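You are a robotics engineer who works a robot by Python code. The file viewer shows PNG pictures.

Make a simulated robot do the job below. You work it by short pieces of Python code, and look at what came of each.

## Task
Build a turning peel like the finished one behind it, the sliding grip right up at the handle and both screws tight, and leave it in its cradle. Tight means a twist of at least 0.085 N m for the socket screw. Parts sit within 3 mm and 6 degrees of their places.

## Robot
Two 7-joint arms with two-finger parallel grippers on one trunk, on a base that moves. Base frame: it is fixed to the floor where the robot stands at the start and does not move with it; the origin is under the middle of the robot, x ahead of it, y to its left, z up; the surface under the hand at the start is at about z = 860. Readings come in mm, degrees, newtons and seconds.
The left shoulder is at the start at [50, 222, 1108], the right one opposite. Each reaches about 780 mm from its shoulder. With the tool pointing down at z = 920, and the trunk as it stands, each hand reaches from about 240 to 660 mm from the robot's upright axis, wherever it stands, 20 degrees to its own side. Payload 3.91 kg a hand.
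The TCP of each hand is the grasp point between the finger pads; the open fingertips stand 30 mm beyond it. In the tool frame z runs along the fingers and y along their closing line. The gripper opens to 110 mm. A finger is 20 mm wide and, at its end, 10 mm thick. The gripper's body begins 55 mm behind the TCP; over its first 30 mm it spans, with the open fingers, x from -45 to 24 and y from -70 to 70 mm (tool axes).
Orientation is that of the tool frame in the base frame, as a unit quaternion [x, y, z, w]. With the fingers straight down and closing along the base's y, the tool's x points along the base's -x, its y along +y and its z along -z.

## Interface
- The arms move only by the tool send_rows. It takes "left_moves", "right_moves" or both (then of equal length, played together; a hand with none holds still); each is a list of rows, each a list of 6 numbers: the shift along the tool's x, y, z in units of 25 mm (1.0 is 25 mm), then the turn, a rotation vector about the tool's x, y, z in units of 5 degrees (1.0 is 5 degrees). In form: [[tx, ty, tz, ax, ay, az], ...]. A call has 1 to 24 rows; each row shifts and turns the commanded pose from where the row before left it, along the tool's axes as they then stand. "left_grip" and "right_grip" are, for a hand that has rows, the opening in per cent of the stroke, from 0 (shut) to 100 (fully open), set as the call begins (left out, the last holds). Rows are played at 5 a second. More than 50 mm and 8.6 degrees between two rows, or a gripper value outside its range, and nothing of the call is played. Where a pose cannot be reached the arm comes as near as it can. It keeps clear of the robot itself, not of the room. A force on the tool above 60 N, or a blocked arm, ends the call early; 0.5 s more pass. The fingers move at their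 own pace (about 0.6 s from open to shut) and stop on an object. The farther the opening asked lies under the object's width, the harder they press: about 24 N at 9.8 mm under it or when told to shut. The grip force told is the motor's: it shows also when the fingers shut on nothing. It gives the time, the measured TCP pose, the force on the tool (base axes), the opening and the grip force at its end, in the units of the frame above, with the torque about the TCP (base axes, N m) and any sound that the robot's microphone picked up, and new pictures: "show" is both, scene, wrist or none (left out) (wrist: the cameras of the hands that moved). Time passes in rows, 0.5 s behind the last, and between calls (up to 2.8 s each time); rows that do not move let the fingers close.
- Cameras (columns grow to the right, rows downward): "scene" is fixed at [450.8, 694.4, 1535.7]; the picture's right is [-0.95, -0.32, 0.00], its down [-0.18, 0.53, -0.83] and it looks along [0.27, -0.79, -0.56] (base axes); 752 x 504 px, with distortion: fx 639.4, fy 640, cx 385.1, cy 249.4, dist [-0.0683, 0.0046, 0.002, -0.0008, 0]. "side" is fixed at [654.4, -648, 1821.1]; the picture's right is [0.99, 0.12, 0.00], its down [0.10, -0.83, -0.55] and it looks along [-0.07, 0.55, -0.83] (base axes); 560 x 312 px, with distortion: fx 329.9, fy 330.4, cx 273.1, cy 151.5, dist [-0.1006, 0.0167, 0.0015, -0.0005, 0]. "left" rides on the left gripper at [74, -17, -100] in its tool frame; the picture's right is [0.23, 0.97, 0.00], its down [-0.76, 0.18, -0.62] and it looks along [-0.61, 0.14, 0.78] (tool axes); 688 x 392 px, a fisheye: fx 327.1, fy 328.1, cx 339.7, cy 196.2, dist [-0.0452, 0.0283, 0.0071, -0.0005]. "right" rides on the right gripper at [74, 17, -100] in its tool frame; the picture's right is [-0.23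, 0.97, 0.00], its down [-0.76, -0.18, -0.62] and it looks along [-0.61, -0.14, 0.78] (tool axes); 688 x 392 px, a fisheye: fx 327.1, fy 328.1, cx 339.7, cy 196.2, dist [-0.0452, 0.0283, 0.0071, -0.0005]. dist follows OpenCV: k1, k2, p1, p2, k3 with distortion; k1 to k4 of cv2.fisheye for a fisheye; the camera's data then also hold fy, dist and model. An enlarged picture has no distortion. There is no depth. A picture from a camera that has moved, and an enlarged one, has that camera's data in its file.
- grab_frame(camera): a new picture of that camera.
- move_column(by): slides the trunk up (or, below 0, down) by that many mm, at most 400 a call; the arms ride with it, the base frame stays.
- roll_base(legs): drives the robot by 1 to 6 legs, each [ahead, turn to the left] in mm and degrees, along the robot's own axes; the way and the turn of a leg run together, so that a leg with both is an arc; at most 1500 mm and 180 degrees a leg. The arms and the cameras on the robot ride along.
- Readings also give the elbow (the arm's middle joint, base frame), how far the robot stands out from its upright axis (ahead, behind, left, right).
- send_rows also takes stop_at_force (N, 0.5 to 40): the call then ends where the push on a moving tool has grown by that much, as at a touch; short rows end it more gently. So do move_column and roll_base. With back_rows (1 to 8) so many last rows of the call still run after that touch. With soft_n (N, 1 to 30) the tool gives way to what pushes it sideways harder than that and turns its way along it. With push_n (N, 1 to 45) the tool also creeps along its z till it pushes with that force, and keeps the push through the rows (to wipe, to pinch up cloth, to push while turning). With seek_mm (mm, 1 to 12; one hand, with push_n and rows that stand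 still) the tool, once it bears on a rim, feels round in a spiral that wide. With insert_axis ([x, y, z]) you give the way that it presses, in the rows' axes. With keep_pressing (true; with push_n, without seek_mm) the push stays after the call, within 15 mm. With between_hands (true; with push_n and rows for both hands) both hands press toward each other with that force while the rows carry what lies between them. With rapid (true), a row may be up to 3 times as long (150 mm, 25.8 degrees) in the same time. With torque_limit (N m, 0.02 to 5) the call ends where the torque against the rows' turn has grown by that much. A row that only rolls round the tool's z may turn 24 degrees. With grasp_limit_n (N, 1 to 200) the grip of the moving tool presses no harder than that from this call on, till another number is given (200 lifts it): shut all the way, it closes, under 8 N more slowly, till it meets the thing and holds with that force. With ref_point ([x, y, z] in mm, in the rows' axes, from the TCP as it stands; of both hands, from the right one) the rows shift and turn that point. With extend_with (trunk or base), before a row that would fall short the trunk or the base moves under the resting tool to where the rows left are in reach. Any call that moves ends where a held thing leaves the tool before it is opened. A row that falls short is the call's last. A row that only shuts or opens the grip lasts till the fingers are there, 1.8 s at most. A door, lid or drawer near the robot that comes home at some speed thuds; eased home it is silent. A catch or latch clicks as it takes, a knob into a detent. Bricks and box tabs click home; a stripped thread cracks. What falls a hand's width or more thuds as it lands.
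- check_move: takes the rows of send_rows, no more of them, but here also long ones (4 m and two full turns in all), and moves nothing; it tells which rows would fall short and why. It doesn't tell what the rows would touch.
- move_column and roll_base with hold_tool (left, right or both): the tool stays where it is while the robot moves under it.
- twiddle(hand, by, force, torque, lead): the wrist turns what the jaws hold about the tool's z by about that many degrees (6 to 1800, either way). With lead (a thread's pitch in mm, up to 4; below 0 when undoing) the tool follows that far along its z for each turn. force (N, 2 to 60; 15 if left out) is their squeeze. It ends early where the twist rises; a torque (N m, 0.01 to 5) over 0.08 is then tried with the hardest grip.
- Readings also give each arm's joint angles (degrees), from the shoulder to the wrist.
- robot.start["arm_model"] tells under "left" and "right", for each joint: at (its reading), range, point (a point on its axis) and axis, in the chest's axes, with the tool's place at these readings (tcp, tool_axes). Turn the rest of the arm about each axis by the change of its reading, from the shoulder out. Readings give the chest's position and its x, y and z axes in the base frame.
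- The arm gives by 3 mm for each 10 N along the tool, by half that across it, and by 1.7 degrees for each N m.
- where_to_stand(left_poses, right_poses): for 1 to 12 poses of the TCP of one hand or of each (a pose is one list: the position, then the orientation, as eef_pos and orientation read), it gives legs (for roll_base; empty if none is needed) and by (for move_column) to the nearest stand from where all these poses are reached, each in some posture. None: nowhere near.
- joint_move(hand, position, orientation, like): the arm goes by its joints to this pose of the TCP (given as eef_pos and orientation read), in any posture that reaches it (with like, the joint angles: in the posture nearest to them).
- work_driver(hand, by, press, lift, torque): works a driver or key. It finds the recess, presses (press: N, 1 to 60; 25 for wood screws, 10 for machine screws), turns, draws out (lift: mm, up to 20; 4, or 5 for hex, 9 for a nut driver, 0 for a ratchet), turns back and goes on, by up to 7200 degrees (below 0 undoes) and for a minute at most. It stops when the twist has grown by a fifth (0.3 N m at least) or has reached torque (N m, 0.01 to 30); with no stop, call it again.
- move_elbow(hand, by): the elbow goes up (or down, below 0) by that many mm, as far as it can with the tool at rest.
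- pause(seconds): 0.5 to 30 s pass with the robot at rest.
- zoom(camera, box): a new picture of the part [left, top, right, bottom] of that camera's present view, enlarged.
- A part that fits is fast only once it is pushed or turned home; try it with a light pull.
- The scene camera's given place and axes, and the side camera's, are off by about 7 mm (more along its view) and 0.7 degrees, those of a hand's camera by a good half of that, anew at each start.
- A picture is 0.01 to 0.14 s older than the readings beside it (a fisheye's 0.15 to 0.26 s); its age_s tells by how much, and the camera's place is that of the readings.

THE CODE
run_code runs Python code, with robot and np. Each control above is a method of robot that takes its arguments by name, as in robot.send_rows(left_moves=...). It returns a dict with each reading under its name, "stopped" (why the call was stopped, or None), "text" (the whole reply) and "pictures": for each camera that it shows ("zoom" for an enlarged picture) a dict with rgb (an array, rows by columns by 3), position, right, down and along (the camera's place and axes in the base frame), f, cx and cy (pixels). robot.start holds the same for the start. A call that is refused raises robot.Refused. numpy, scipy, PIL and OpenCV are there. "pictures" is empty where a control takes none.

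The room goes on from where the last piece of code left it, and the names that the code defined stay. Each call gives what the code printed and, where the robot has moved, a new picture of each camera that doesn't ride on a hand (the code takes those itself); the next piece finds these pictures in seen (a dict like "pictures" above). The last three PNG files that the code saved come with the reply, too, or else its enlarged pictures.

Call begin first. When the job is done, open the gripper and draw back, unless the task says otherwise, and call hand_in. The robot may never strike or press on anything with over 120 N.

Request:
begin()

```text
The code runs in /workdir/runs/start0.
time_s: 0.0
left_eef_pos: [377.3, 146.3, 1215.2]
left_orientation: [-0.001, 1.0, 0.0, -0.001]
left_force: [0.3, -0.8, 0.3]
left_ft_torque: [-0.01, 0.01, -0.01]
left_grip_width: 110.1
left_grip_force: 0.0
left_joint angles: [128.8, 33.3, -85.0, 88.3, -55.6, 115.2, -115.5]
left_elbow: [250.6, 370.6, 1271.3]
right_eef_pos: [315.4, -130.5, 1158.5]
right_orientation: [0.001, 1.0, 0.0, 0.001]
right_force: [-0.2, -0.2, -0.4]
right_ft_torque: [-0.04, 0.01, 0.02]
right_grip_width: 110.1
right_grip_force: 0.1
right_joint angles: [113.7, 36.4, -67.6, 109.7, -56.6, 115.2, -95.0]
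right_elbow: [273.1, -383.5, 1217.8]
trunk travel left (down, up): [-350.0, 132.0]
robot x, y, heading: [1.0, 1.9, -0.0]
stands out: [422.0, 293.0, 433.0, 451.0]
chest position: [-0.4, -0.1, 1107.3]
chest axes: [[1.0, 0.0, 0.0], [0.0, 1.0, 0.0], [0.0, 0.0, 1.0]]
at 0 s; pictures: scene, side
```

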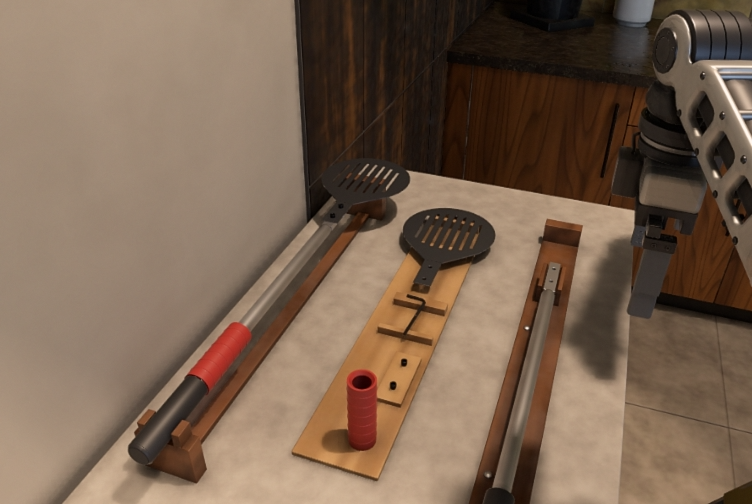

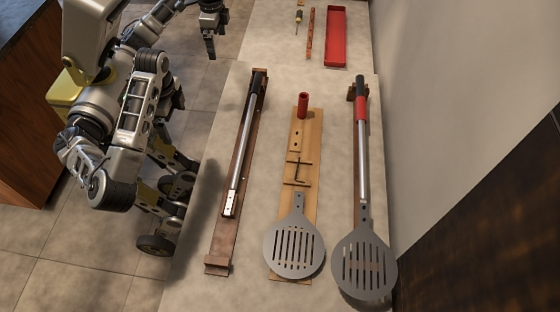

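```python
from PIL import Image
import cv2, json
print(robot.start.keys())
print(robot.start['arm_model'])
for k,v in robot.start['pictures'].items():
    print(k,{a:b for a,b in v.items() if a!='rgb'})
def save(p,name):
    Image.fromarray(p['rgb'] if isinstance(p,dict) else p).save(name)
z=robot.zoom(camera='scene',box=[300,140,520,340]); save(z['pictures']['zoom'],'a.png'); print({a:b for a,b in z['pictures']['zoom'].items() if a!='rgb'}, z['pictures']['zoom']['rgb'].shape)
z=robot.zoom(camera='scene',box=[280,280,500,490]); save(z['pictures']['zoom'],'b.png')
z=robot.zoom(camera='side',box=[190,50,420,312]); save(z['pictures']['zoom'],'c.png')
```

```text
dict_keys(['stopped', 'text', 'time_s', 'left_eef_pos', 'left_orientation', 'left_force', 'left_ft_torque', 'left_grip_width', 'left_grip_force', 'left_joint angles', 'left_elbow', 'right_eef_pos', 'right_orientation', 'right_force', 'right_ft_torque', 'right_grip_width', 'right_grip_force', 'right_joint angles', 'right_elbow', 'trunk travel left (down, up)', 'robot x, y, heading', 'stands out', 'chest position', 'chest axes', 'pictures', 'arm_model'])
{'left': {'at': [128.81, 33.29, -85.01, 88.29, -55.57, 115.16, -115.53], 'range': [[-66.0, 170.0], [-23.0, 147.0], [-147.0, 147.0], [2.0, 144.0], [-164.0, 164.0], [-115.0, 115.0], [-172.0, 172.0]], 'point': [[50.0, 157.8, 0.0], [50.0, 222.2, 0.0], [108.2, 271.2, 46.8], [251.3, 368.9, 164.1], [300.1, 305.2, 213.6], [376.6, 145.4, 297.0], [376.7, 145.3, 242.0]], 'axis': [[0.0, -1.0, 0.0], [-0.6268, 0.0, 0.7792], [-0.6514, -0.5489, -0.5239], [0.6616, -0.0727, -0.7464], [-0.3909, 0.816, -0.4259], [0.9019, 0.4319, -0.0002], [-0.0002, 0.0008, 1.0]], 'slides': [False, False, False, False, False, False, False], 'tcp': [376.7, 145.2, 107.0], 'tool_axes': [[-1.0, -0.001, -0.0002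], [-0.001, 1.0, -0.0008], [0.0002, -0.0008, -1.0]]}, 'right': {'at': [113.75, 36.4, -67.61, 109.73, -56.6, 115.16, -94.96], 'range': [[-66.0, 170.0], [-23.0, 147.0], [-147.0, 147.0], [2.0, 144.0], [-164.0, 164.0], [-115.0, 115.0], [-172.0, 172.0]], 'point': [[50.0, -157.8, 0.0], [50.0, -222.2, 0.0], [115.8, -275.2, 28.9], [276.2, -384.0, 107.8], [299.8, -307.1, 157.1], [315.4, -130.7, 240.7], [315.4, -130.6, 185.7]], 'axis': [[0.0, -1.0, 0.0], [0.4027, 0.0, -0.9153], [0.7368, -0.5934, 0.3241], [-0.5792, -0.3066, 0.7553], [0.0796, 0.9009, 0.4268], [-0.9961, 0.0878, 0.0006], [-0.0004, 0.0018, -1.0]], 'slides': [False, False, False, False, False, False, False], 'tcp': [315.3, -130.3, 50.7], 'tool_axes': [[-1.0, 0.0012, 0.0004], [0.0012, 1.0, 0.0018], [-0.0004, 0.0018, -1.0]]}}
scene {'position': array([ 450.8,  694.4, 1535.7]), 'right': array([-0.9463, -0.3232,  0.    ]), 'down': array([-0.1796,  0.5259, -0.8313]), 'along': array([ 0.2687, -0.7867, -0.5558]), 'f': 639.4, 'cx': 385.1, 'cy': 249.4, 'fy': 640.0, 'dist': array([-0.0683,  0.0046,  0.002 , -0.0008,  0.    ]), 'model': 'radial', 'age_s': 0.028}
right {'position': array([ 241.9, -112.6, 1259.3]), 'right': array([2.267e-01, 9.740e-01, 6.000e-04]), 'down': array([ 0.7625, -0.1779,  0.622 ]), 'along': array([ 0.606 , -0.1406, -0.783 ]), 'f': 327.1, 'cx': 339.7, 'cy': 196.2, 'fy': 328.1, 'dist': array([-0.0452,  0.0283,  0.0071, -0.0005]), 'model': 'fisheye', 'age_s': 0.208}
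left {'position': array([ 302.7,  128.5, 1315. ]), 'right': array([-0.2273,  0.9738, -0.001 ]), 'down': array([0.7611, 0.1784, 0.6236]), 'along': array([ 0.6074,  0.1409, -0.7818]), 'f': 327.1, 'cx': 339.7, 'cy': 196.2, 'fy': 328.1, 'dist': array([-0.0452,  0.0283,  0.0071, -0.0005]), 'model': 'fisheye', 'age_s': 0.23}
side {'position': array([ 654.4, -648. , 1821.1]), 'right': array([0.9925, 0.1222, 0.    ]), 'down': array([ 0.1018, -0.8265, -0.5537]), 'along': array([-0.0677,  0.5495, -0.8327]), 'f': 329.9, 'cx': 273.1, 'cy': 151.5, 'fy': 330.4, 'dist': array([-0.1006,  0.0167,  0.0015, -0.0005,  0.    ]), 'model': 'radial', 'age_s': 0.037}
{'position': array([ 450.8,  694.4, 1535.7]), 'right': array([-0.9463, -0.3232,  0.    ]), 'down': array([-0.1796,  0.5259, -0.8313]), 'along': array([ 0.2687, -0.7867, -0.5558]), 'f': 1602.4, 'cx': 312.7, 'cy': 275.8, 'age_s': 0.028} (503, 752, 3)
at 0 s; pictures: a.png, b.png, c.png
```

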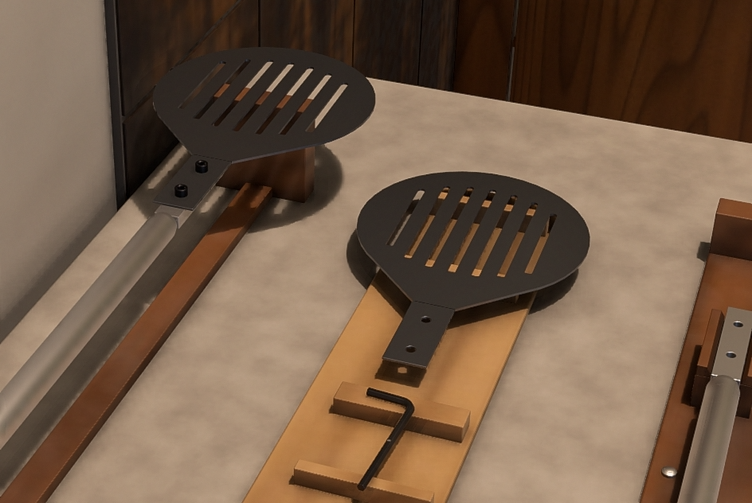

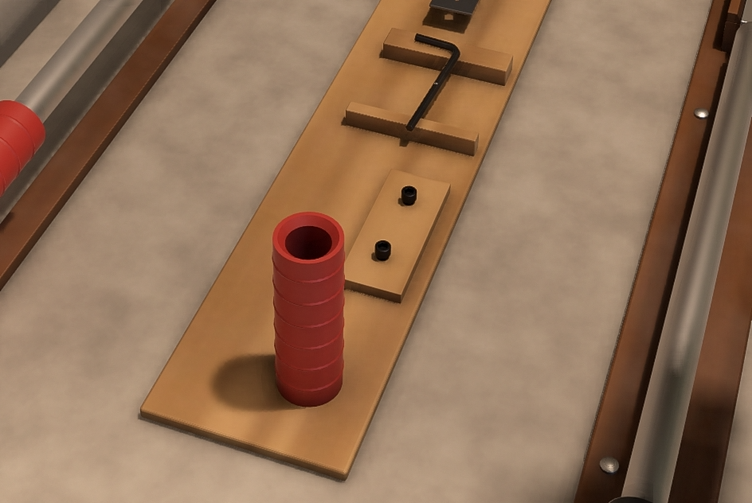

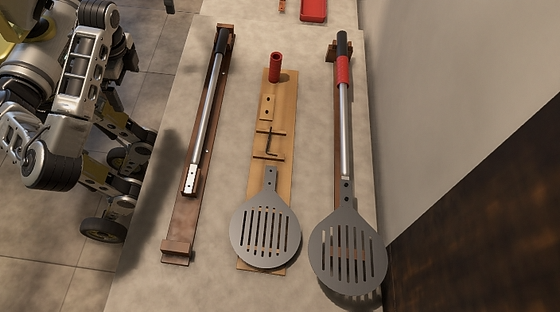

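```python
z=robot.zoom(camera='scene',box=[490,205,620,335]); save(z['pictures']['zoom'],'a.png')
l=robot.grab_frame(camera='left')['pictures']['left']; r=robot.grab_frame(camera='right')['pictures']['right']
save(np.vstack([l['rgb'],r['rgb']]),'b.png')
z=robot.zoom(camera='side',box=[215,55,285,135]); save(z['pictures']['zoom'],'c.png')
```

```text
at 0 s; pictures: a.png, b.png, c.png
```

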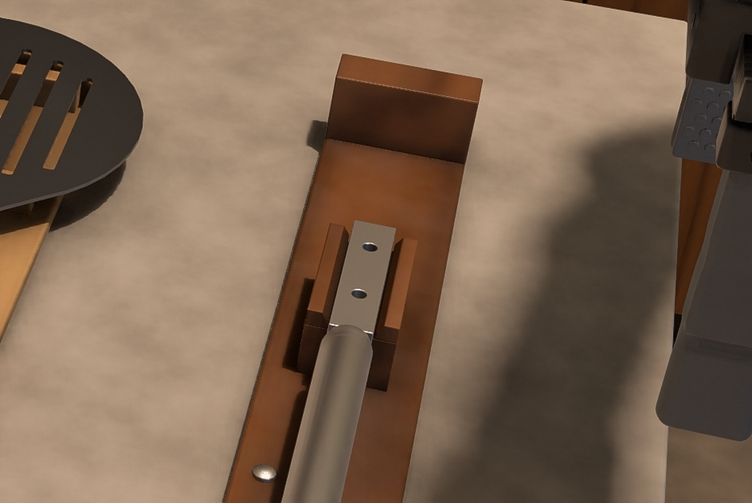

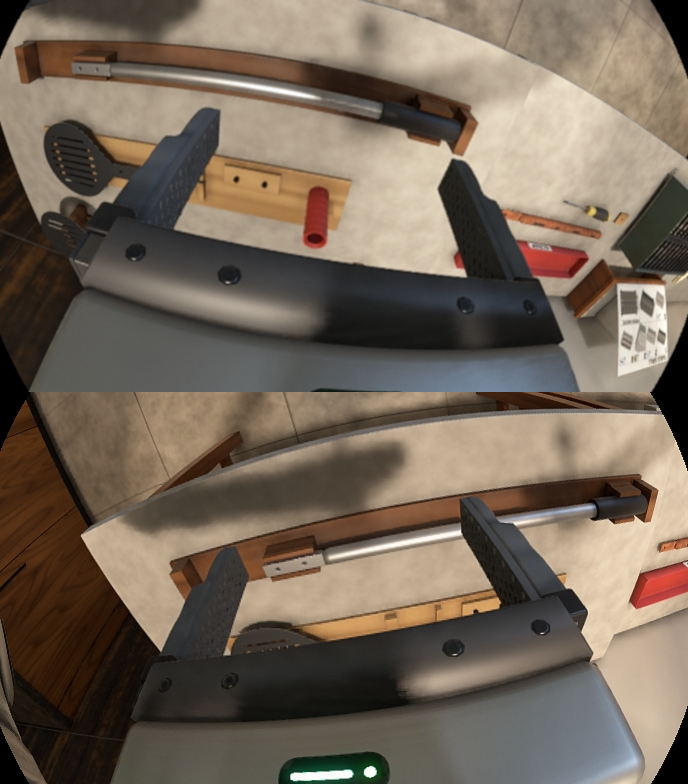

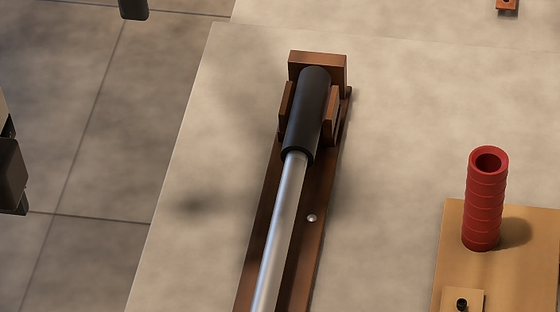

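```python
from scipy.spatial.transform import Rotation as Ro
from scipy.optimize import least_squares
np.set_printoptions(precision=2,suppress=True,linewidth=150)
def camR(p): return np.stack([p['right'],p['down'],p['along']],1)
def undist(p,uv):
    uv=np.asarray(uv,float).reshape(-1,1,2)
    K=np.array([[p['f'],0,p['cx']],[0,p.get('fy',p['f']),p['cy']],[0,0,1]])
    m=p.get('model')
    if m=='fisheye': n=cv2.fisheye.undistortPoints(uv,K,np.array(p['dist']))
    elif m=='radial': n=cv2.undistortPoints(uv,K,np.array(p['dist']))
    else: n=cv2.undistortPoints(uv,K,None)
    n=n.reshape(-1,2); return np.c_[n,np.ones(len(n))]
def ray(p,uv):
    d=camR(p)@undist(p,uv)[0]; return np.array(p['position']),d/np.linalg.norm(d)
def proj(p,X):
    X=np.asarray(X,float).reshape(-1,3); c=(X-p['position'])@camR(p)
    K=np.array([[p['f'],0,p['cx']],[0,p.get('fy',p['f']),p['cy']],[0,0,1]])
    m=p.get('model')
    if m=='fisheye': u,_=cv2.fisheye.projectPoints(c.reshape(-1,1,3),np.zeros(3),np.zeros(3),K,np.array(p['dist']))
    elif m=='radial': u,_=cv2.projectPoints(c,np.zeros(3),np.zeros(3),K,np.array(p['dist']))
    else: u,_=cv2.projectPoints(c,np.zeros(3),np.zeros(3),K,None)
    return u.reshape(-1,2)
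def onz(p,uv,z):
    o,d=ray(p,uv); return o+d*(z-o[2])/d[2]
def tri(*obs):
    A=np.zeros((3,3));b=np.zeros(3);rs=[]
    for p,uv in obs:
        o,d=ray(p,uv);M=np.eye(3)-np.outer(d,d);A+=M;b+=M@o;rs.append((o,M))
    X=np.linalg.solve(A,b); return X,np.array([np.linalg.norm(M@(X-o)) for o,M in rs])
S=robot.start['pictures']['scene'];D=robot.start['pictures']['side']
for n,a,b in [('griptop',(362,379),(303.5,95)),('screwA',(393,384),(296.5,133.5)),('screwB',(404,361),(296,143.5)),('hole near',(552,280),(230,201)),('hole far',(554,268),(229,209)),('bladehole1',(424,279),(299,198.5)),('bladehole2',(431,267),(298.5,206)),('ref screw1',(333,215),(364,210)),('ref screw2',(341,206),(364.5,218)),('ref grip front',(238,333),(362,121)),('ref grip back',(200,381),(361,98)),('ref end',(140,455),(360,77))]:
    print(n,*tri((S,a),(D,b)))
z=robot.zoom(camera='scene',box=[110,300,290,490]); save(z['pictures']['zoom'],'a.png')
z=robot.zoom(camera='side',box=[320,185,410,245]); save(z['pictures']['zoom'],'b.png')
z=robot.zoom(camera='side',box=[195,170,285,285]); save(z['pictures']['zoom'],'c.png')
```

```text
griptop [661.52 167.71 964.82] [0.68 0.68]
screwA [651.44  70.68 865.19] [0.35 0.35]
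screwB [651.55  23.79 868.39] [1.46 1.46]
hole near [ 465.73 -229.72  884.84] [2.1 2.1]
hole far [ 467.6  -258.79  890.08] [3.33 3.33]
bladehole1 [ 679.83 -186.1   866.62] [0.68 0.68]
bladehole2 [ 677.89 -215.75  873.54] [3. 3.]
ref screw1 [ 869.74 -233.53  934.49] [0.62 0.62]
ref screw2 [ 867.22 -261.43  939.66] [2.78 2.78]
ref grip front [874.69 106.41 928.04] [0. 0.]
ref grip back [872.41 210.72 932.75] [1.05 1.05]
ref end [876.8  332.36 924.42] [1.48 1.48]
at 0 s; pictures: a.png, b.png, c.png
```

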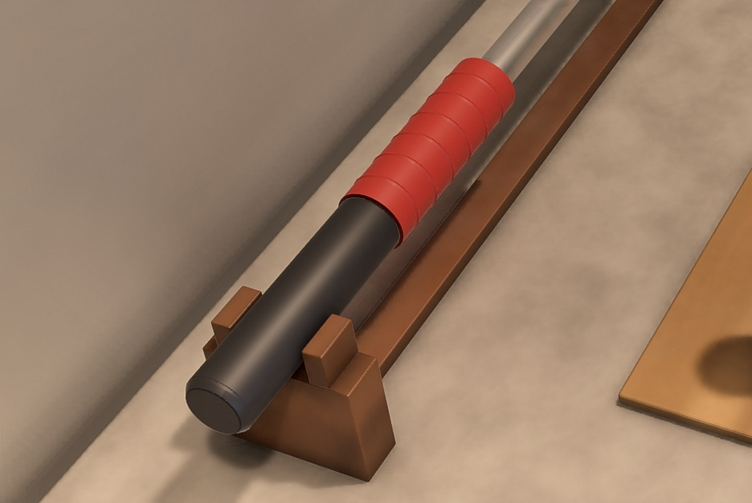

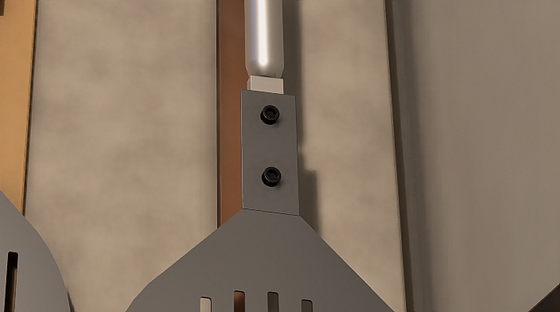

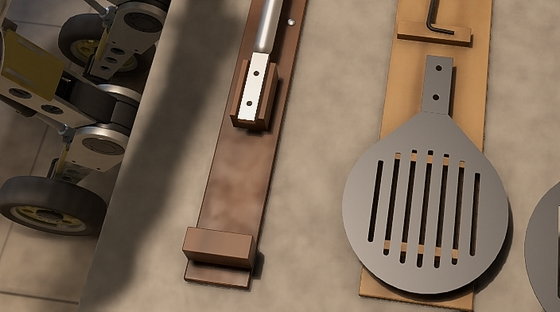

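```python
ST=dict(robot.start)
def upd(r):
    for k,v in r.items():
        if k not in('pictures',): ST[k]=v
    return r
def pose(h): return np.array(ST[h+'_eef_pos'],float),Ro.from_quat(ST[h+'_orientation'])
DOWN=Ro.from_quat([0,1,0,0])
def dn(yaw=0,pitch=0):
    # yaw about base z; pitch>0 leans fingertips away along the heading
    return Ro.from_euler('z',yaw,degrees=True)*Ro.from_euler('y',-pitch,degrees=True)*DOWN
def mkrows(p0,R0,p1,R1,step=30,astep=7,n=None):
    dv=(R0.inv()*R1).as_rotvec(degrees=True)
    if n is None: n=max(1,int(np.ceil(max(np.linalg.norm(p1-p0)/step,np.linalg.norm(dv)/astep))))
    rows=[];R=R0
    for i in range(n):
        t=R.inv().apply((p1-p0)/n)
        rows.append([*(t/25),*(dv/n/5)]); R=R*Ro.from_rotvec(dv/n,degrees=True)
    return [[float(a) for a in r] for r in rows]
def rep(h=None):
    for k in ([h] if h else ['left','right']):
        p,R=pose(k); print(k,'p',p,'z',np.round(R.apply([0,0,1]),3).tolist(),'y',np.round(R.apply([0,1,0]),3).tolist(),'F',ST[k+'_force'],'T',ST[k+'_ft_torque'],'w',ST[k+'_grip_width'],'gf',ST[k+'_grip_force'],'J',ST[k+'_joint angles'])
    if ST.get('stopped'): print('STOPPED',ST['stopped'])
def chk(h,p,R=None,step=30,astep=7):
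    p0,R0=pose(h); R=R if R is not None else R0
    rows=mkrows(p0,R0,np.array(p,float),R,n=12)
    return robot.check_move(**{h+'_moves':rows})['text']
def go(h,p=None,R=None,step=30,astep=7,grip=None,d=None,quiet=False,**kw):
    p0,R0=pose(h); R=R if R is not None else R0
    p=np.array(p,float) if p is not None else p0.copy()
    if d is not None: p=p+np.array(d,float)
    rows=mkrows(p0,R0,p,R,step,astep)
    for i in range(0,len(rows),24):
        a={h+'_moves':rows[i:i+24]}
        if grip is not None: a[h+'_grip']=grip
        r=upd(robot.send_rows(**a,**kw))
        if r['stopped']: break
    if not quiet: rep(h)
    return r
def grab(c):
    r=robot.grab_frame(camera=c); return r['pictures'][c]
def zm(c,box):
    return robot.zoom(camera=c,box=[int(round(b)) for b in box])['pictures']['zoom']
print(chk('right',[500,-245,1020],dn()))
print(chk('left',[660,60,1040],dn()))
print(chk('right',[680,-200,1000],dn()))
```

```text
every row is in reach
left hand would fall short: row 10, 11, 12 (row 10: the arm is stretched; short by 20.0 mm and 0.0 degrees; no clear posture reaches the last pose from here; it does with the base 200.0 mm ahead and 0.0 to the left; with extend_with the robot looks for a place from which the rows are in reach)
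right hand would fall short: row 11, 12 (row 11: joint 7 at its end (1 is at the shoulder); short by 26.0 mm and 0.0 degrees; no clear posture reaches the last pose from here; it does with the base 100.0 mm ahead and 0.0 to the left; it does with the tool turned by [0.0, -30.0, 0.0] degrees about the base axes; with extend_with the robot looks for a place from which the rows are in reach)
at 0 s; pictures: scene, side
```

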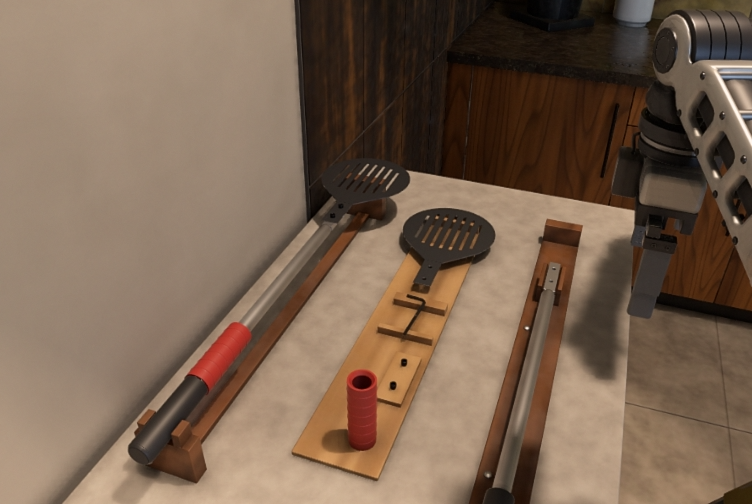

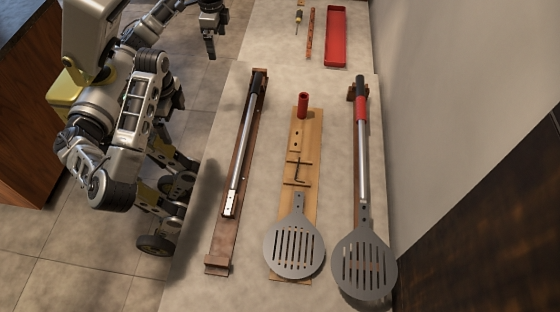

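```python
for n,p,uv,z in [('edge',S,(628,350),850),('edge',S,(620,495),850),('edge',D,(231,62),850),('edge',D,(162,300),850),('wheel',D,(172,243),90),('wheel',D,(197,167),90)]:
    print(n,onz(p,uv,z))
go('right',[480,-245,1000],dn())
r=grab('right'); save(r,'a.png')
z=zm('side',[60,130,230,290]); save(z,'b.png')
print(ST['stands out'],ST['chest position'])
```

```text
edge [ 327.5  -130.69  850.  ]
edge [329.37 147.29 850.  ]
edge [335.88 435.45 850.  ]
edge [ 328.9  -536.95  850.  ]
wheel [  44.72 -159.25   90.  ]
wheel [ 63.72 324.14  90.  ]
right p [ 479.3 -244.6 1000.5] z [-0.004, 0.002, -1.0] y [0.0, 1.0, 0.002] F [-0.9, -0.5, 0.3] T [-0.01, 0.01, -0.02] w 110.1 gf 0.2 J [104.3, 47.6, -94.9, 91.0, -80.1, 95.5, -136.4]
[529.0, 293.0, 433.0, 493.0] [-0.5, -0.0, 1106.9]
at 2 s; pictures: scene, side, a.png, b.png
```

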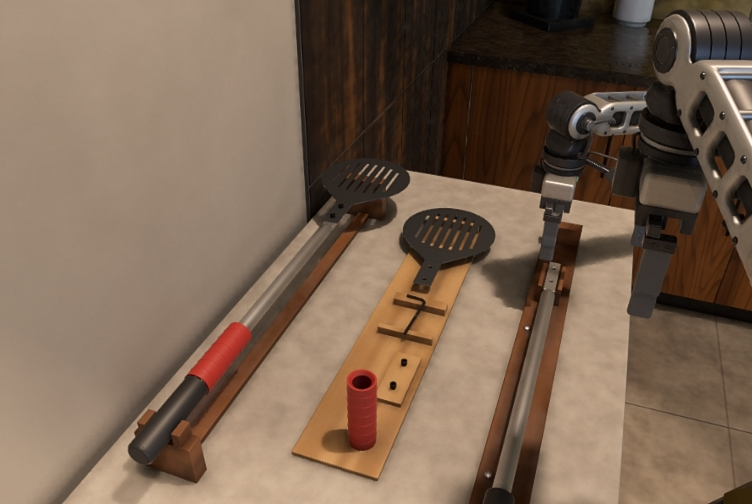

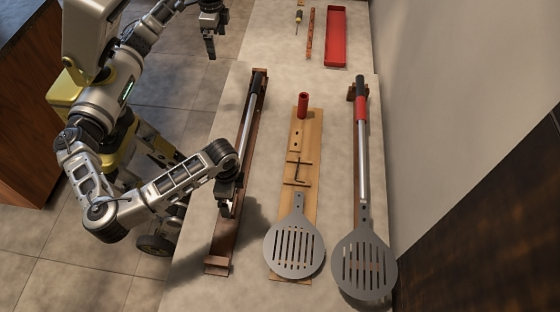

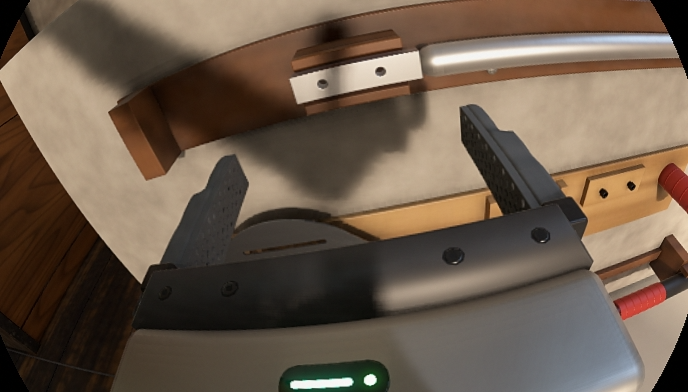

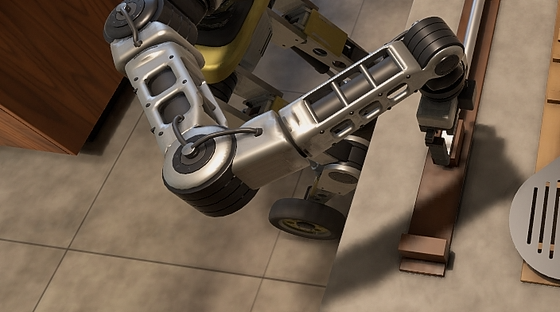

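```python
z=zm('right',[275,15,445,125]); save(z,'b.png')
print(chk('left',[350,200,1150],dn(0,-30)))
print(chk('left',[350,200,1150],dn(90,0)))
print(chk('left',[300,230,1100],dn(-90,0)))
print(chk('left',[300,200,1100],dn(0,0)))
```

```text
every row is in reach
every row is in reach
left hand would fall short: row 10, 11, 12 (row 10: joint 6, 7 at its end (1 is at the shoulder); short by 12.0 mm and 7.0 degrees; another posture of the arm reaches the last pose; with extend_with the robot looks for a place from which the rows are in reach)
every row is in reach
at 2 s; pictures: scene, side, b.png
```

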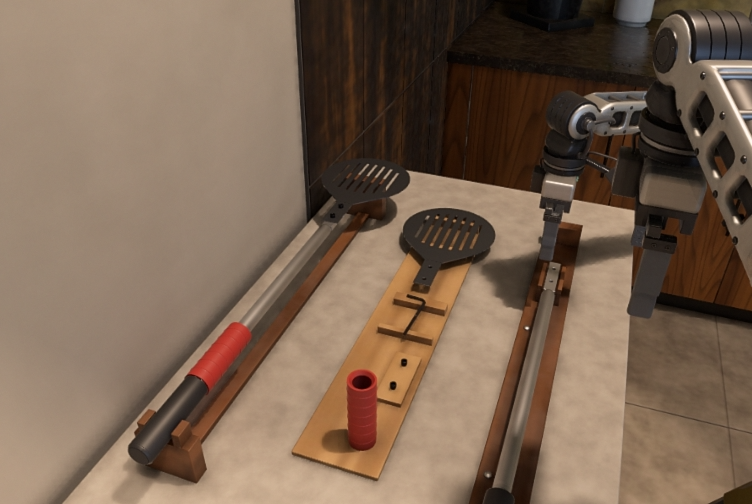

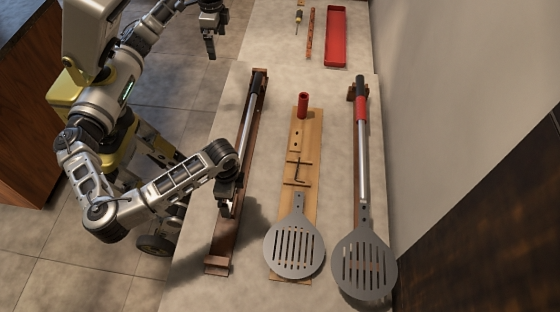

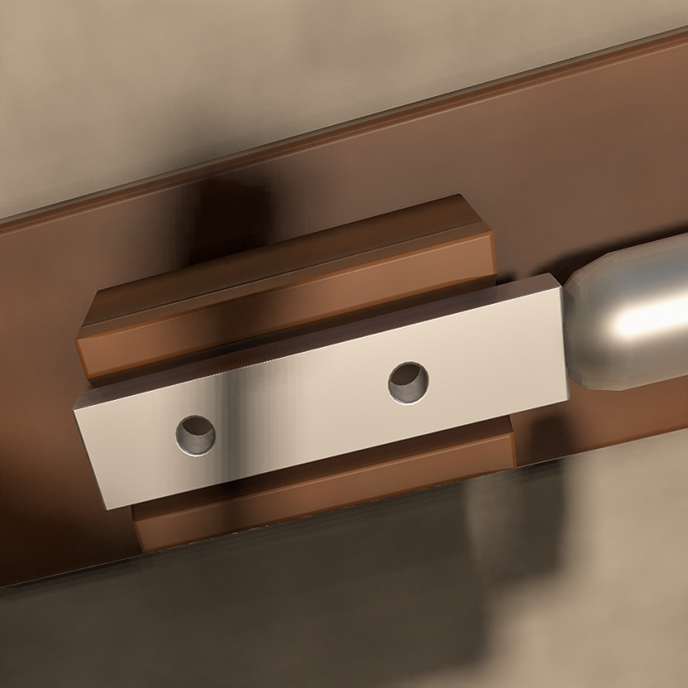

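```python
OBS_R=[]
def rec(h,p):
    P,R=pose(h); return dict(P=P,R=R,pic=p)
OBS_R.append(rec('right',z))
go('left',[350,200,1150],dn(0,-30))
l=grab('left'); save(cv2.resize(l['rgb'],None,fx=1.6,fy=1.6,interpolation=cv2.INTER_CUBIC),'a.png'); L1=l
```

```text
left p [ 350.1  198.5 1150.1] z [-0.5, -0.001, -0.866] y [-0.002, 1.0, 0.001] F [0.5, 0.3, 0.8] T [-0.01, -0.03, -0.02] w 110.1 gf 0.0 J [135.1, 37.5, -115.9, 88.9, -32.6, 115.6, -128.7]
at 4 s; pictures: scene, side, a.png
```

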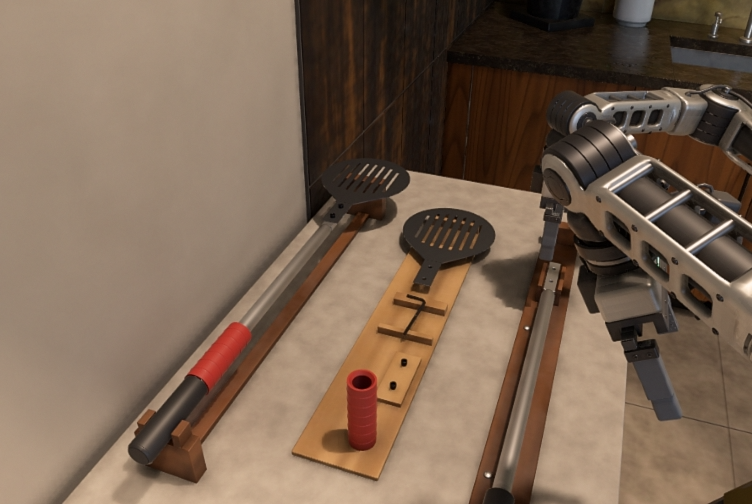

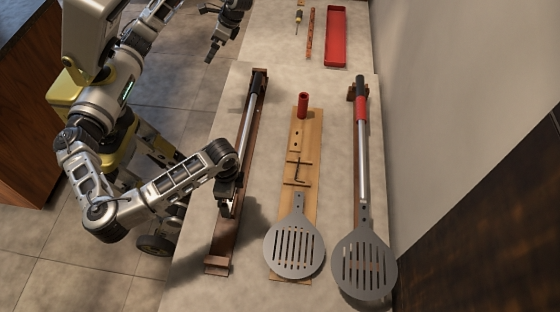

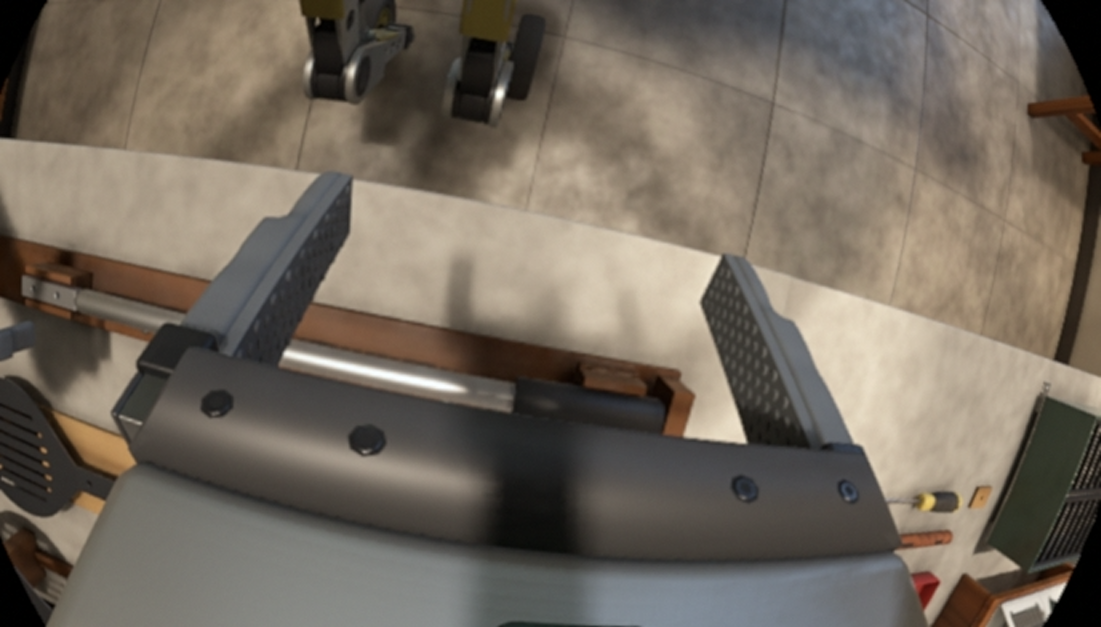

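```python
for z in (200,300,400,500): print(onz(L1,(335/1.6,100/1.6),z),onz(L1,(475/1.6,124/1.6),z))
go('left',[360,230,1120],dn(0,0))
go('right',[440,-245,1060],dn())
r=upd(robot.roll_base(legs=[[110,0]])); print(r['text'])
```

```text
[ 112.76 -191.35  200.  ] [119.81 119.04 200.  ]
[ 133.59 -156.52  300.  ] [139.99 124.98 300.  ]
[ 154.43 -121.68  400.  ] [160.17 130.93 400.  ]
[175.27 -86.84 500.  ] [180.35 136.87 500.  ]
left p [ 361.2  230.8 1120.1] z [0.0, -0.002, -1.0] y [-0.002, 1.0, -0.002] F [0.8, -0.4, 0.3] T [-0.02, 0.01, 0.01] w 110.1 gf 0.1 J [142.8, 52.3, -114.8, 109.6, -55.1, 97.8, -127.2]
right p [ 439.  -245.5 1060.2] z [0.0, 0.002, -1.0] y [0.002, 1.0, 0.002] F [-0.2, -0.1, 0.3] T [-0.01, 0.01, -0.03] w 110.1 gf 0.2 J [110.5, 51.1, -90.8, 97.7, -74.9, 103.0, -131.6]
time_s: 7.7
left_eef_pos: [469.1, 230.6, 1120.0]
left_orientation: [0.0, 1.0, 0.0, -0.001]
left_force: [0.0, -0.7, -0.4]
left_ft_torque: [-0.03, 0.0, 0.0]
left_grip_width: 110.1
left_grip_force: 0.0
left_joint angles: [142.7, 52.3, -114.7, 109.7, -55.2, 97.8, -127.1]
left_elbow: [281.5, 448.4, 1262.3]
right_eef_pos: [550.2, -243.9, 1059.3]
right_orientation: [0.001, 1.0, 0.001, -0.001]
right_force: [0.6, 0.7, -0.1]
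right_ft_torque: [0.0, -0.02, -0.03]
right_grip_width: 110.1
right_grip_force: 0.0
right_joint angles: [110.4, 51.0, -90.8, 97.6, -74.9, 103.0, -131.7]
right_elbow: [348.8, -443.3, 1178.7]
trunk travel left (down, up): [-350.0, 132.0]
robot x, y, heading: [111.0, -0.8, 0.1]
stands out: [489.0, 293.0, 517.0, 504.0]
chest position: [108.4, -0.6, 1107.8]
chest axes: [[1.0, 0.0, -0.0004], [0.0, 1.0, 0.0], [0.0004, 0.0, 1.0]]
at 8 s; pictures: scene, side
```

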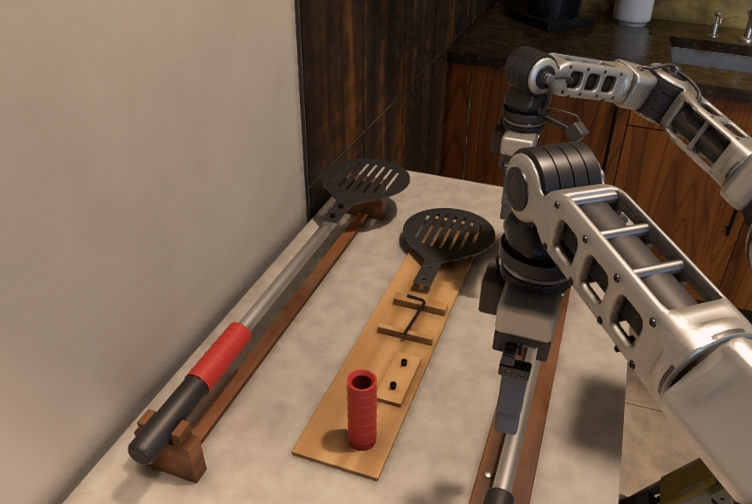

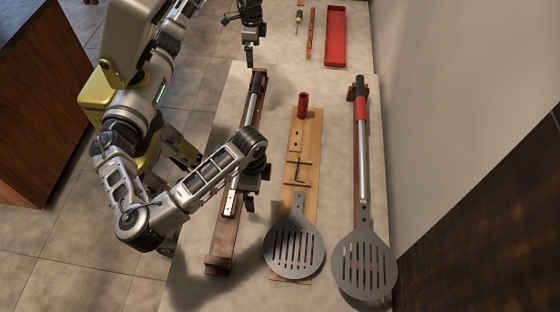

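```python
print({a:b for a,b in OBS_R[0]['pic'].items() if a!='rgb'})
o=OBS_R[0]; print(o['R'].inv().apply(o['pic']['position']-o['P']))
def look(c,X,size):
    p=grab(c); X=np.array(X,float); u=proj(p,X)[0]; dist=np.linalg.norm(X-p['position'])
    H,W=p['rgb'].shape[:2]
    r=size/2/dist*p['f']
    b=[max(0,u[0]-r),max(0,u[1]-r),min(W,u[0]+r),min(H,u[1]+r)]
    z=zm(c,b)
    if c in('left','right'):
        z['P'],z['R']=pose(c); z['hand']=c; z['wide']=p
    return z
def tile(ims,cols=2,s=None):
    ims=[(i['rgb'] if isinstance(i,dict) else i) for i in ims]
    if s: ims=[cv2.resize(i,None,fx=s,fy=s,interpolation=cv2.INTER_AREA) for i in ims]
    H=max(i.shape[0] for i in ims);W=max(i.shape[1] for i in ims)
    rows=(len(ims)+cols-1)//cols
    o=np.zeros((H*rows,W*cols,3),np.uint8)
    for k,i in enumerate(ims): o[(k//cols)*H:(k//cols)*H+i.shape[0],(k%cols)*W:(k%cols)*W+i.shape[1]]=i
    return o
T0=np.array([466,-244,888.])
views=[([470,-245,970],0,0),([466,-250,970],-45,0),([466,-245,970],-90,0),([466,-245,970],-135,0),([466,-245,970],-180,0)]
for p,y,pt in views: print(y,chk('right',p,dn(y,pt)))
```

```text
{'position': array([ 404.4, -227.7, 1101.3]), 'right': array([0.23, 0.97, 0.  ]), 'down': array([ 0.76, -0.18,  0.62]), 'along': array([ 0.6 , -0.14, -0.78]), 'f': 1130.6, 'cx': 257.0, 'cy': 838.6, 'age_s': 0.219}
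[  75.3    17.1  -100.47]
0 every row is in reach
-45 every row is in reach
-90 every row is in reach
-135 every row is in reach
-180 every row is in reach
at 8 s; pictures: scene, side
```

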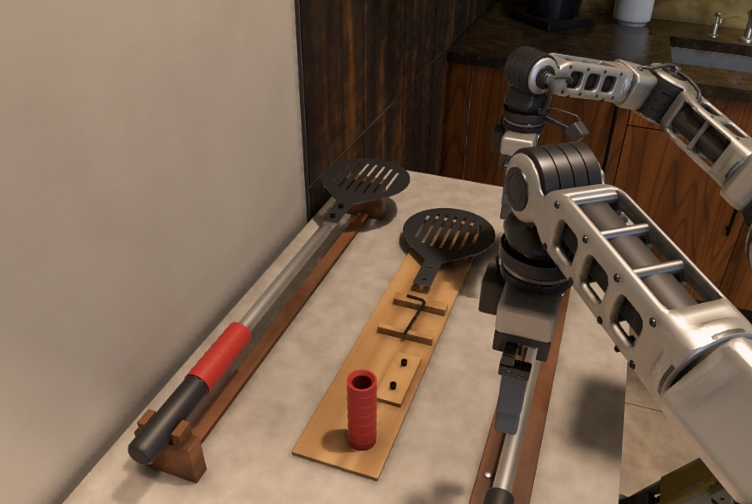

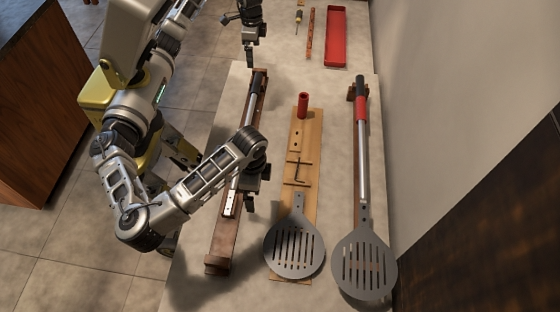

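```python
CMD={h:pose(h) for h in('left','right')}
def sync(h): CMD[h]=pose(h)
def go(h,p=None,R=None,step=30,astep=7,grip=None,d=None,quiet=False,hold=0,**kw):
    p0,R0=CMD[h]; R=R if R is not None else R0
    p=np.array(p,float) if p is not None else p0.copy()
    if d is not None: p=p+np.array(d,float)
    rows=mkrows(p0,R0,p,R,step,astep)+[[0.]*6]*hold
    for i in range(0,len(rows),24):
        a={h+'_moves':rows[i:i+24]}
        if grip is not None: a[h+'_grip']=grip
        r=upd(robot.send_rows(**a,**kw))
        if r['stopped']: break
    P,Q=pose(h)
    if r['stopped'] or np.linalg.norm(P-p)>4 or (Q.inv()*R).magnitude()>np.radians(2) or 'push_n' in kw or 'soft_n' in kw:
        sync(h); print('  [resync]',h,P-p,np.degrees((Q.inv()*R).magnitude()), r['stopped'], r['text'].split('\n')[0][:300] if not r['text'].startswith('time_s') else '')
    else: CMD[h]=(p,R)
    if not quiet: rep(h)
    return r
VT=[]
for p,y,pt in views:
    go('right',p,dn(y,pt),hold=2)
    z=look('right',T0,100); z['C']=CMD['right']; VT.append(z)
    print('  cam in cmd frame',z['C'][1].inv().apply(z['position']-z['C'][0]),' in reading frame',z['R'].inv().apply(z['position']-z['P']))
save(tile(VT[:2]),'a.png'); save(tile(VT[2:4]),'b.png'); save(VT[4],'c.png')
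```

```text
right p [ 470.5 -245.7  968.5] z [0.0, 0.002, -1.0] y [0.002, 1.0, 0.002] F [-0.5, -0.2, 0.5] T [-0.02, -0.01, 0.0] w 110.1 gf 0.0 J [102.2, 64.1, -93.4, 122.7, -81.4, 93.4, -121.2]
  cam in cmd frame [  73.4   16.3 -101.2]  in reading frame [  73.93   17.06 -102.67]
right p [ 466.2 -250.8  969.5] z [0.002, -0.001, -1.0] y [0.707, 0.707, 0.001] F [0.8, 0.0, 0.1] T [0.05, -0.02, -0.05] w 110.1 gf 0.1 J [104.0, 65.5, -95.2, 123.7, -81.0, 93.1, -76.9]
  cam in cmd frame [  73.96   15.56 -100.2 ]  in reading frame [  74.49   16.02 -100.83]
right p [ 465.6 -246.2  968.9] z [0.0, -0.003, -1.0] y [1.0, 0.003, -0.0] F [-0.1, 0.3, -0.1] T [0.01, 0.0, -0.01] w 110.1 gf 0.2 J [104.2, 64.7, -95.9, 123.9, -81.2, 92.6, -31.1]
  cam in cmd frame [ 72.2  16.5 -99.6]  in reading frame [  73.07   17.11 -100.91]
right p [ 465.8 -245.8  969.1] z [0.001, -0.002, -1.0] y [0.705, -0.709, 0.002] F [0.2, 0.1, -0.1] T [0.01, 0.03, -0.01] w 110.1 gf 0.1 J [105.3, 64.5, -97.2, 123.8, -80.9, 91.9, 14.2]
  cam in cmd frame [  71.42   18.1  -101.7 ]  in reading frame [  72.1    17.64 -102.62]
right p [ 465.8 -245.8  968.9] z [-0.002, -0.0, -1.0] y [0.004, -1.0, -0.0] F [-0.5, -0.1, 0.2] T [-0.01, 0.0, 0.01] w 110.1 gf 0.0 J [108.5, 64.4, -100.1, 123.6, -79.6, 91.1, 58.5]
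  cam in cmd frame [  73.    18.9 -101.3]  in reading frame [  72.92   18.39 -102.55]
at 17 s; pictures: scene, side, a.png, b.png, c.png
```

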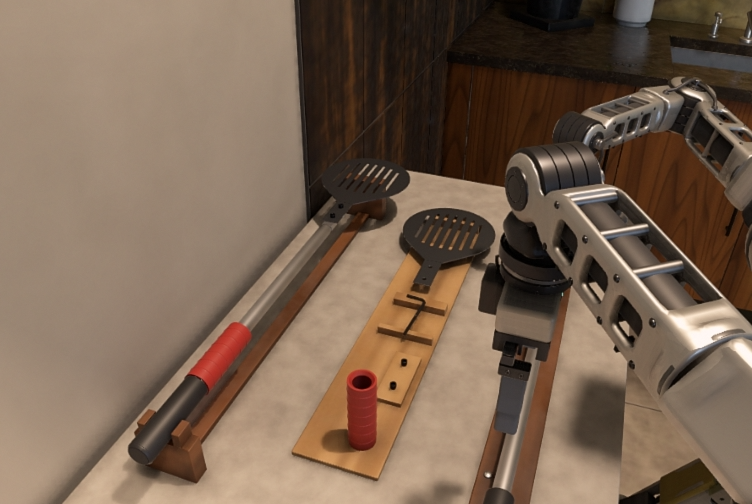

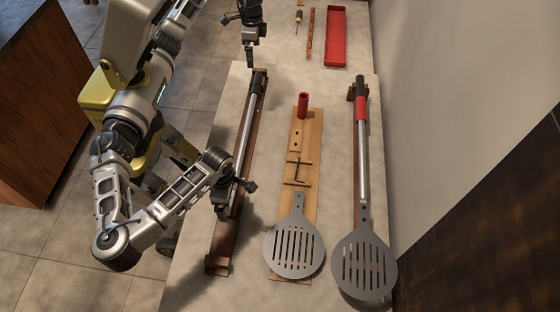

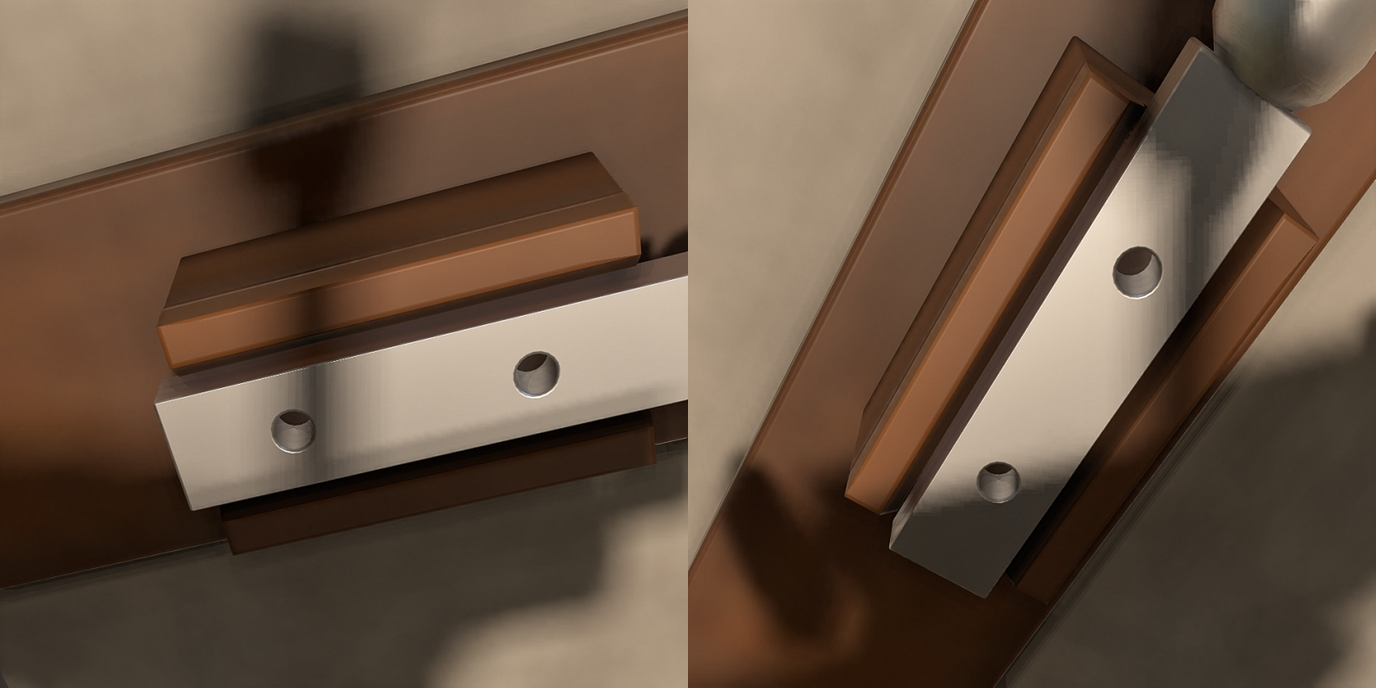

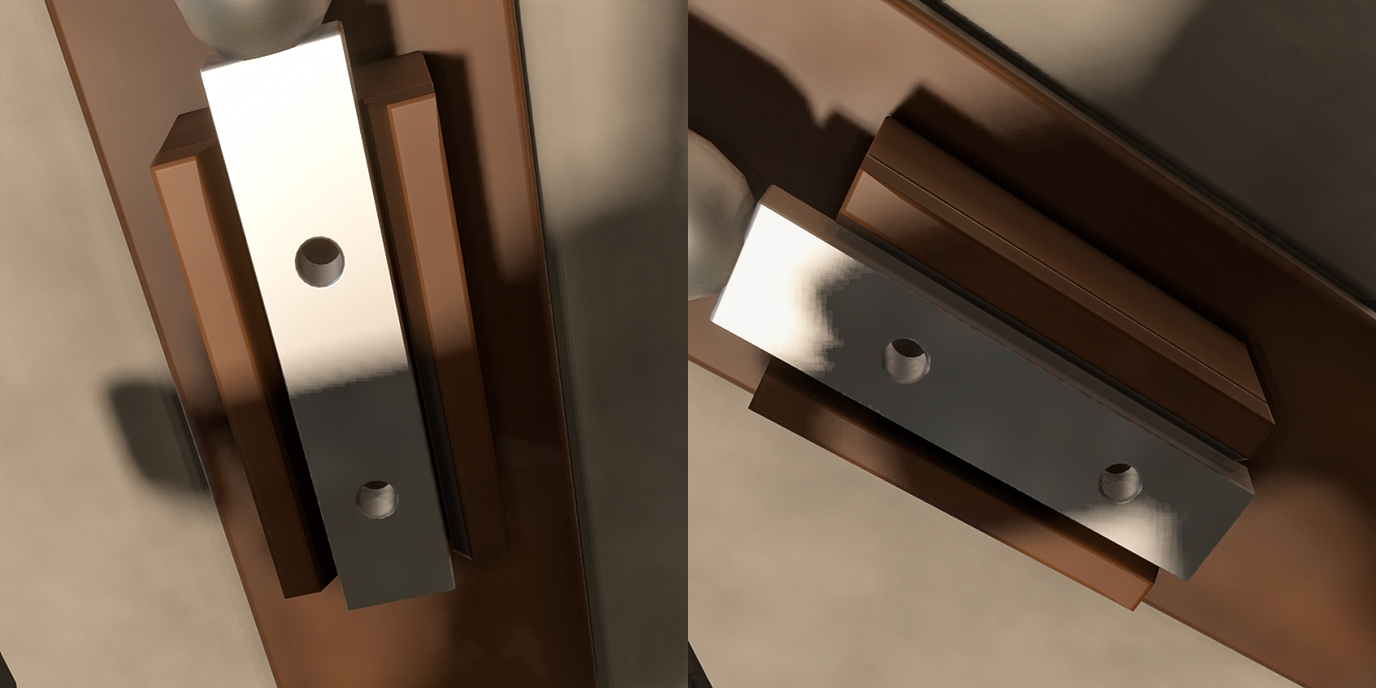

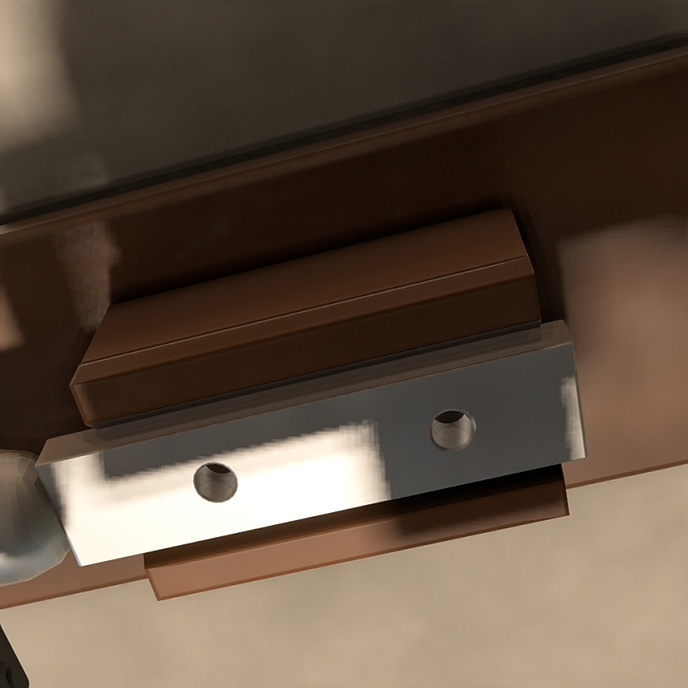

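```python
def tilt(R,ax,a): return Ro.from_euler(ax,a,degrees=True)*R
more=[(tilt(dn(-90),'x',30),80),(tilt(dn(-90),'x',-20),80),(tilt(dn(-90),'y',-28),90),(dn(-90),150)]
for R,dist in more:
    p=T0-R.apply([0,0,dist]); print(chk('right',p,R))
    go('right',p,R,hold=2)
    z=look('right',T0,110); z['C']=CMD['right']; VT.append(z)
save(tile(VT[5:7]),'a.png'); save(tile(VT[7:9]),'b.png')
```

```text
every row is in reach
right p [ 466.9 -284.5  956.8] z [0.004, 0.498, -0.867] y [1.0, -0.002, 0.004] F [0.4, -0.1, 0.2] T [0.0, -0.01, 0.02] w 110.1 gf 0.0 J [95.7, 83.8, -93.2, 115.9, -62.6, 76.2, -60.7]
every row is in reach
right p [ 464.8 -218.4  963.7] z [0.001, -0.346, -0.938] y [1.0, -0.004, 0.002] F [1.0, -0.3, 0.1] T [0.04, -0.04, -0.03] w 110.1 gf 0.1 J [108.5, 46.2, -103.6, 122.7, -84.8, 102.6, -15.8]
right hand would fall short: row 9, 10, 11, 12 (row 9: joint 4 at its end (1 is at the shoulder); short by 4.0 mm and 2.0 degrees; the last pose is in reach with the trunk moved by -100.0 mm; with extend_with the robot looks for a place from which the rows are in reach)
  [resync] right [14.95  7.1  -0.47] 10.969187296366245 None 
right p [ 438.7 -236.9  967. ] z [0.33, -0.115, -0.937] y [0.944, 0.024, 0.33] F [1.3, -0.5, 0.1] T [0.03, 0.03, 0.0] w 110.1 gf 0.1 J [109.5, 67.5, -100.2, 143.9, -99.7, 90.3, -14.4]
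every row is in reach
right p [ 466.8 -242.9 1037.4] z [-0.004, 0.007, -1.0] y [1.0, -0.004, -0.004] F [0.3, -0.3, -0.2] T [0.01, 0.03, 0.03] w 110.1 gf 0.0 J [114.3, 62.3, -93.9, 119.6, -70.9, 99.4, -31.2]
at 25 s; pictures: scene, side, a.png, b.png
```

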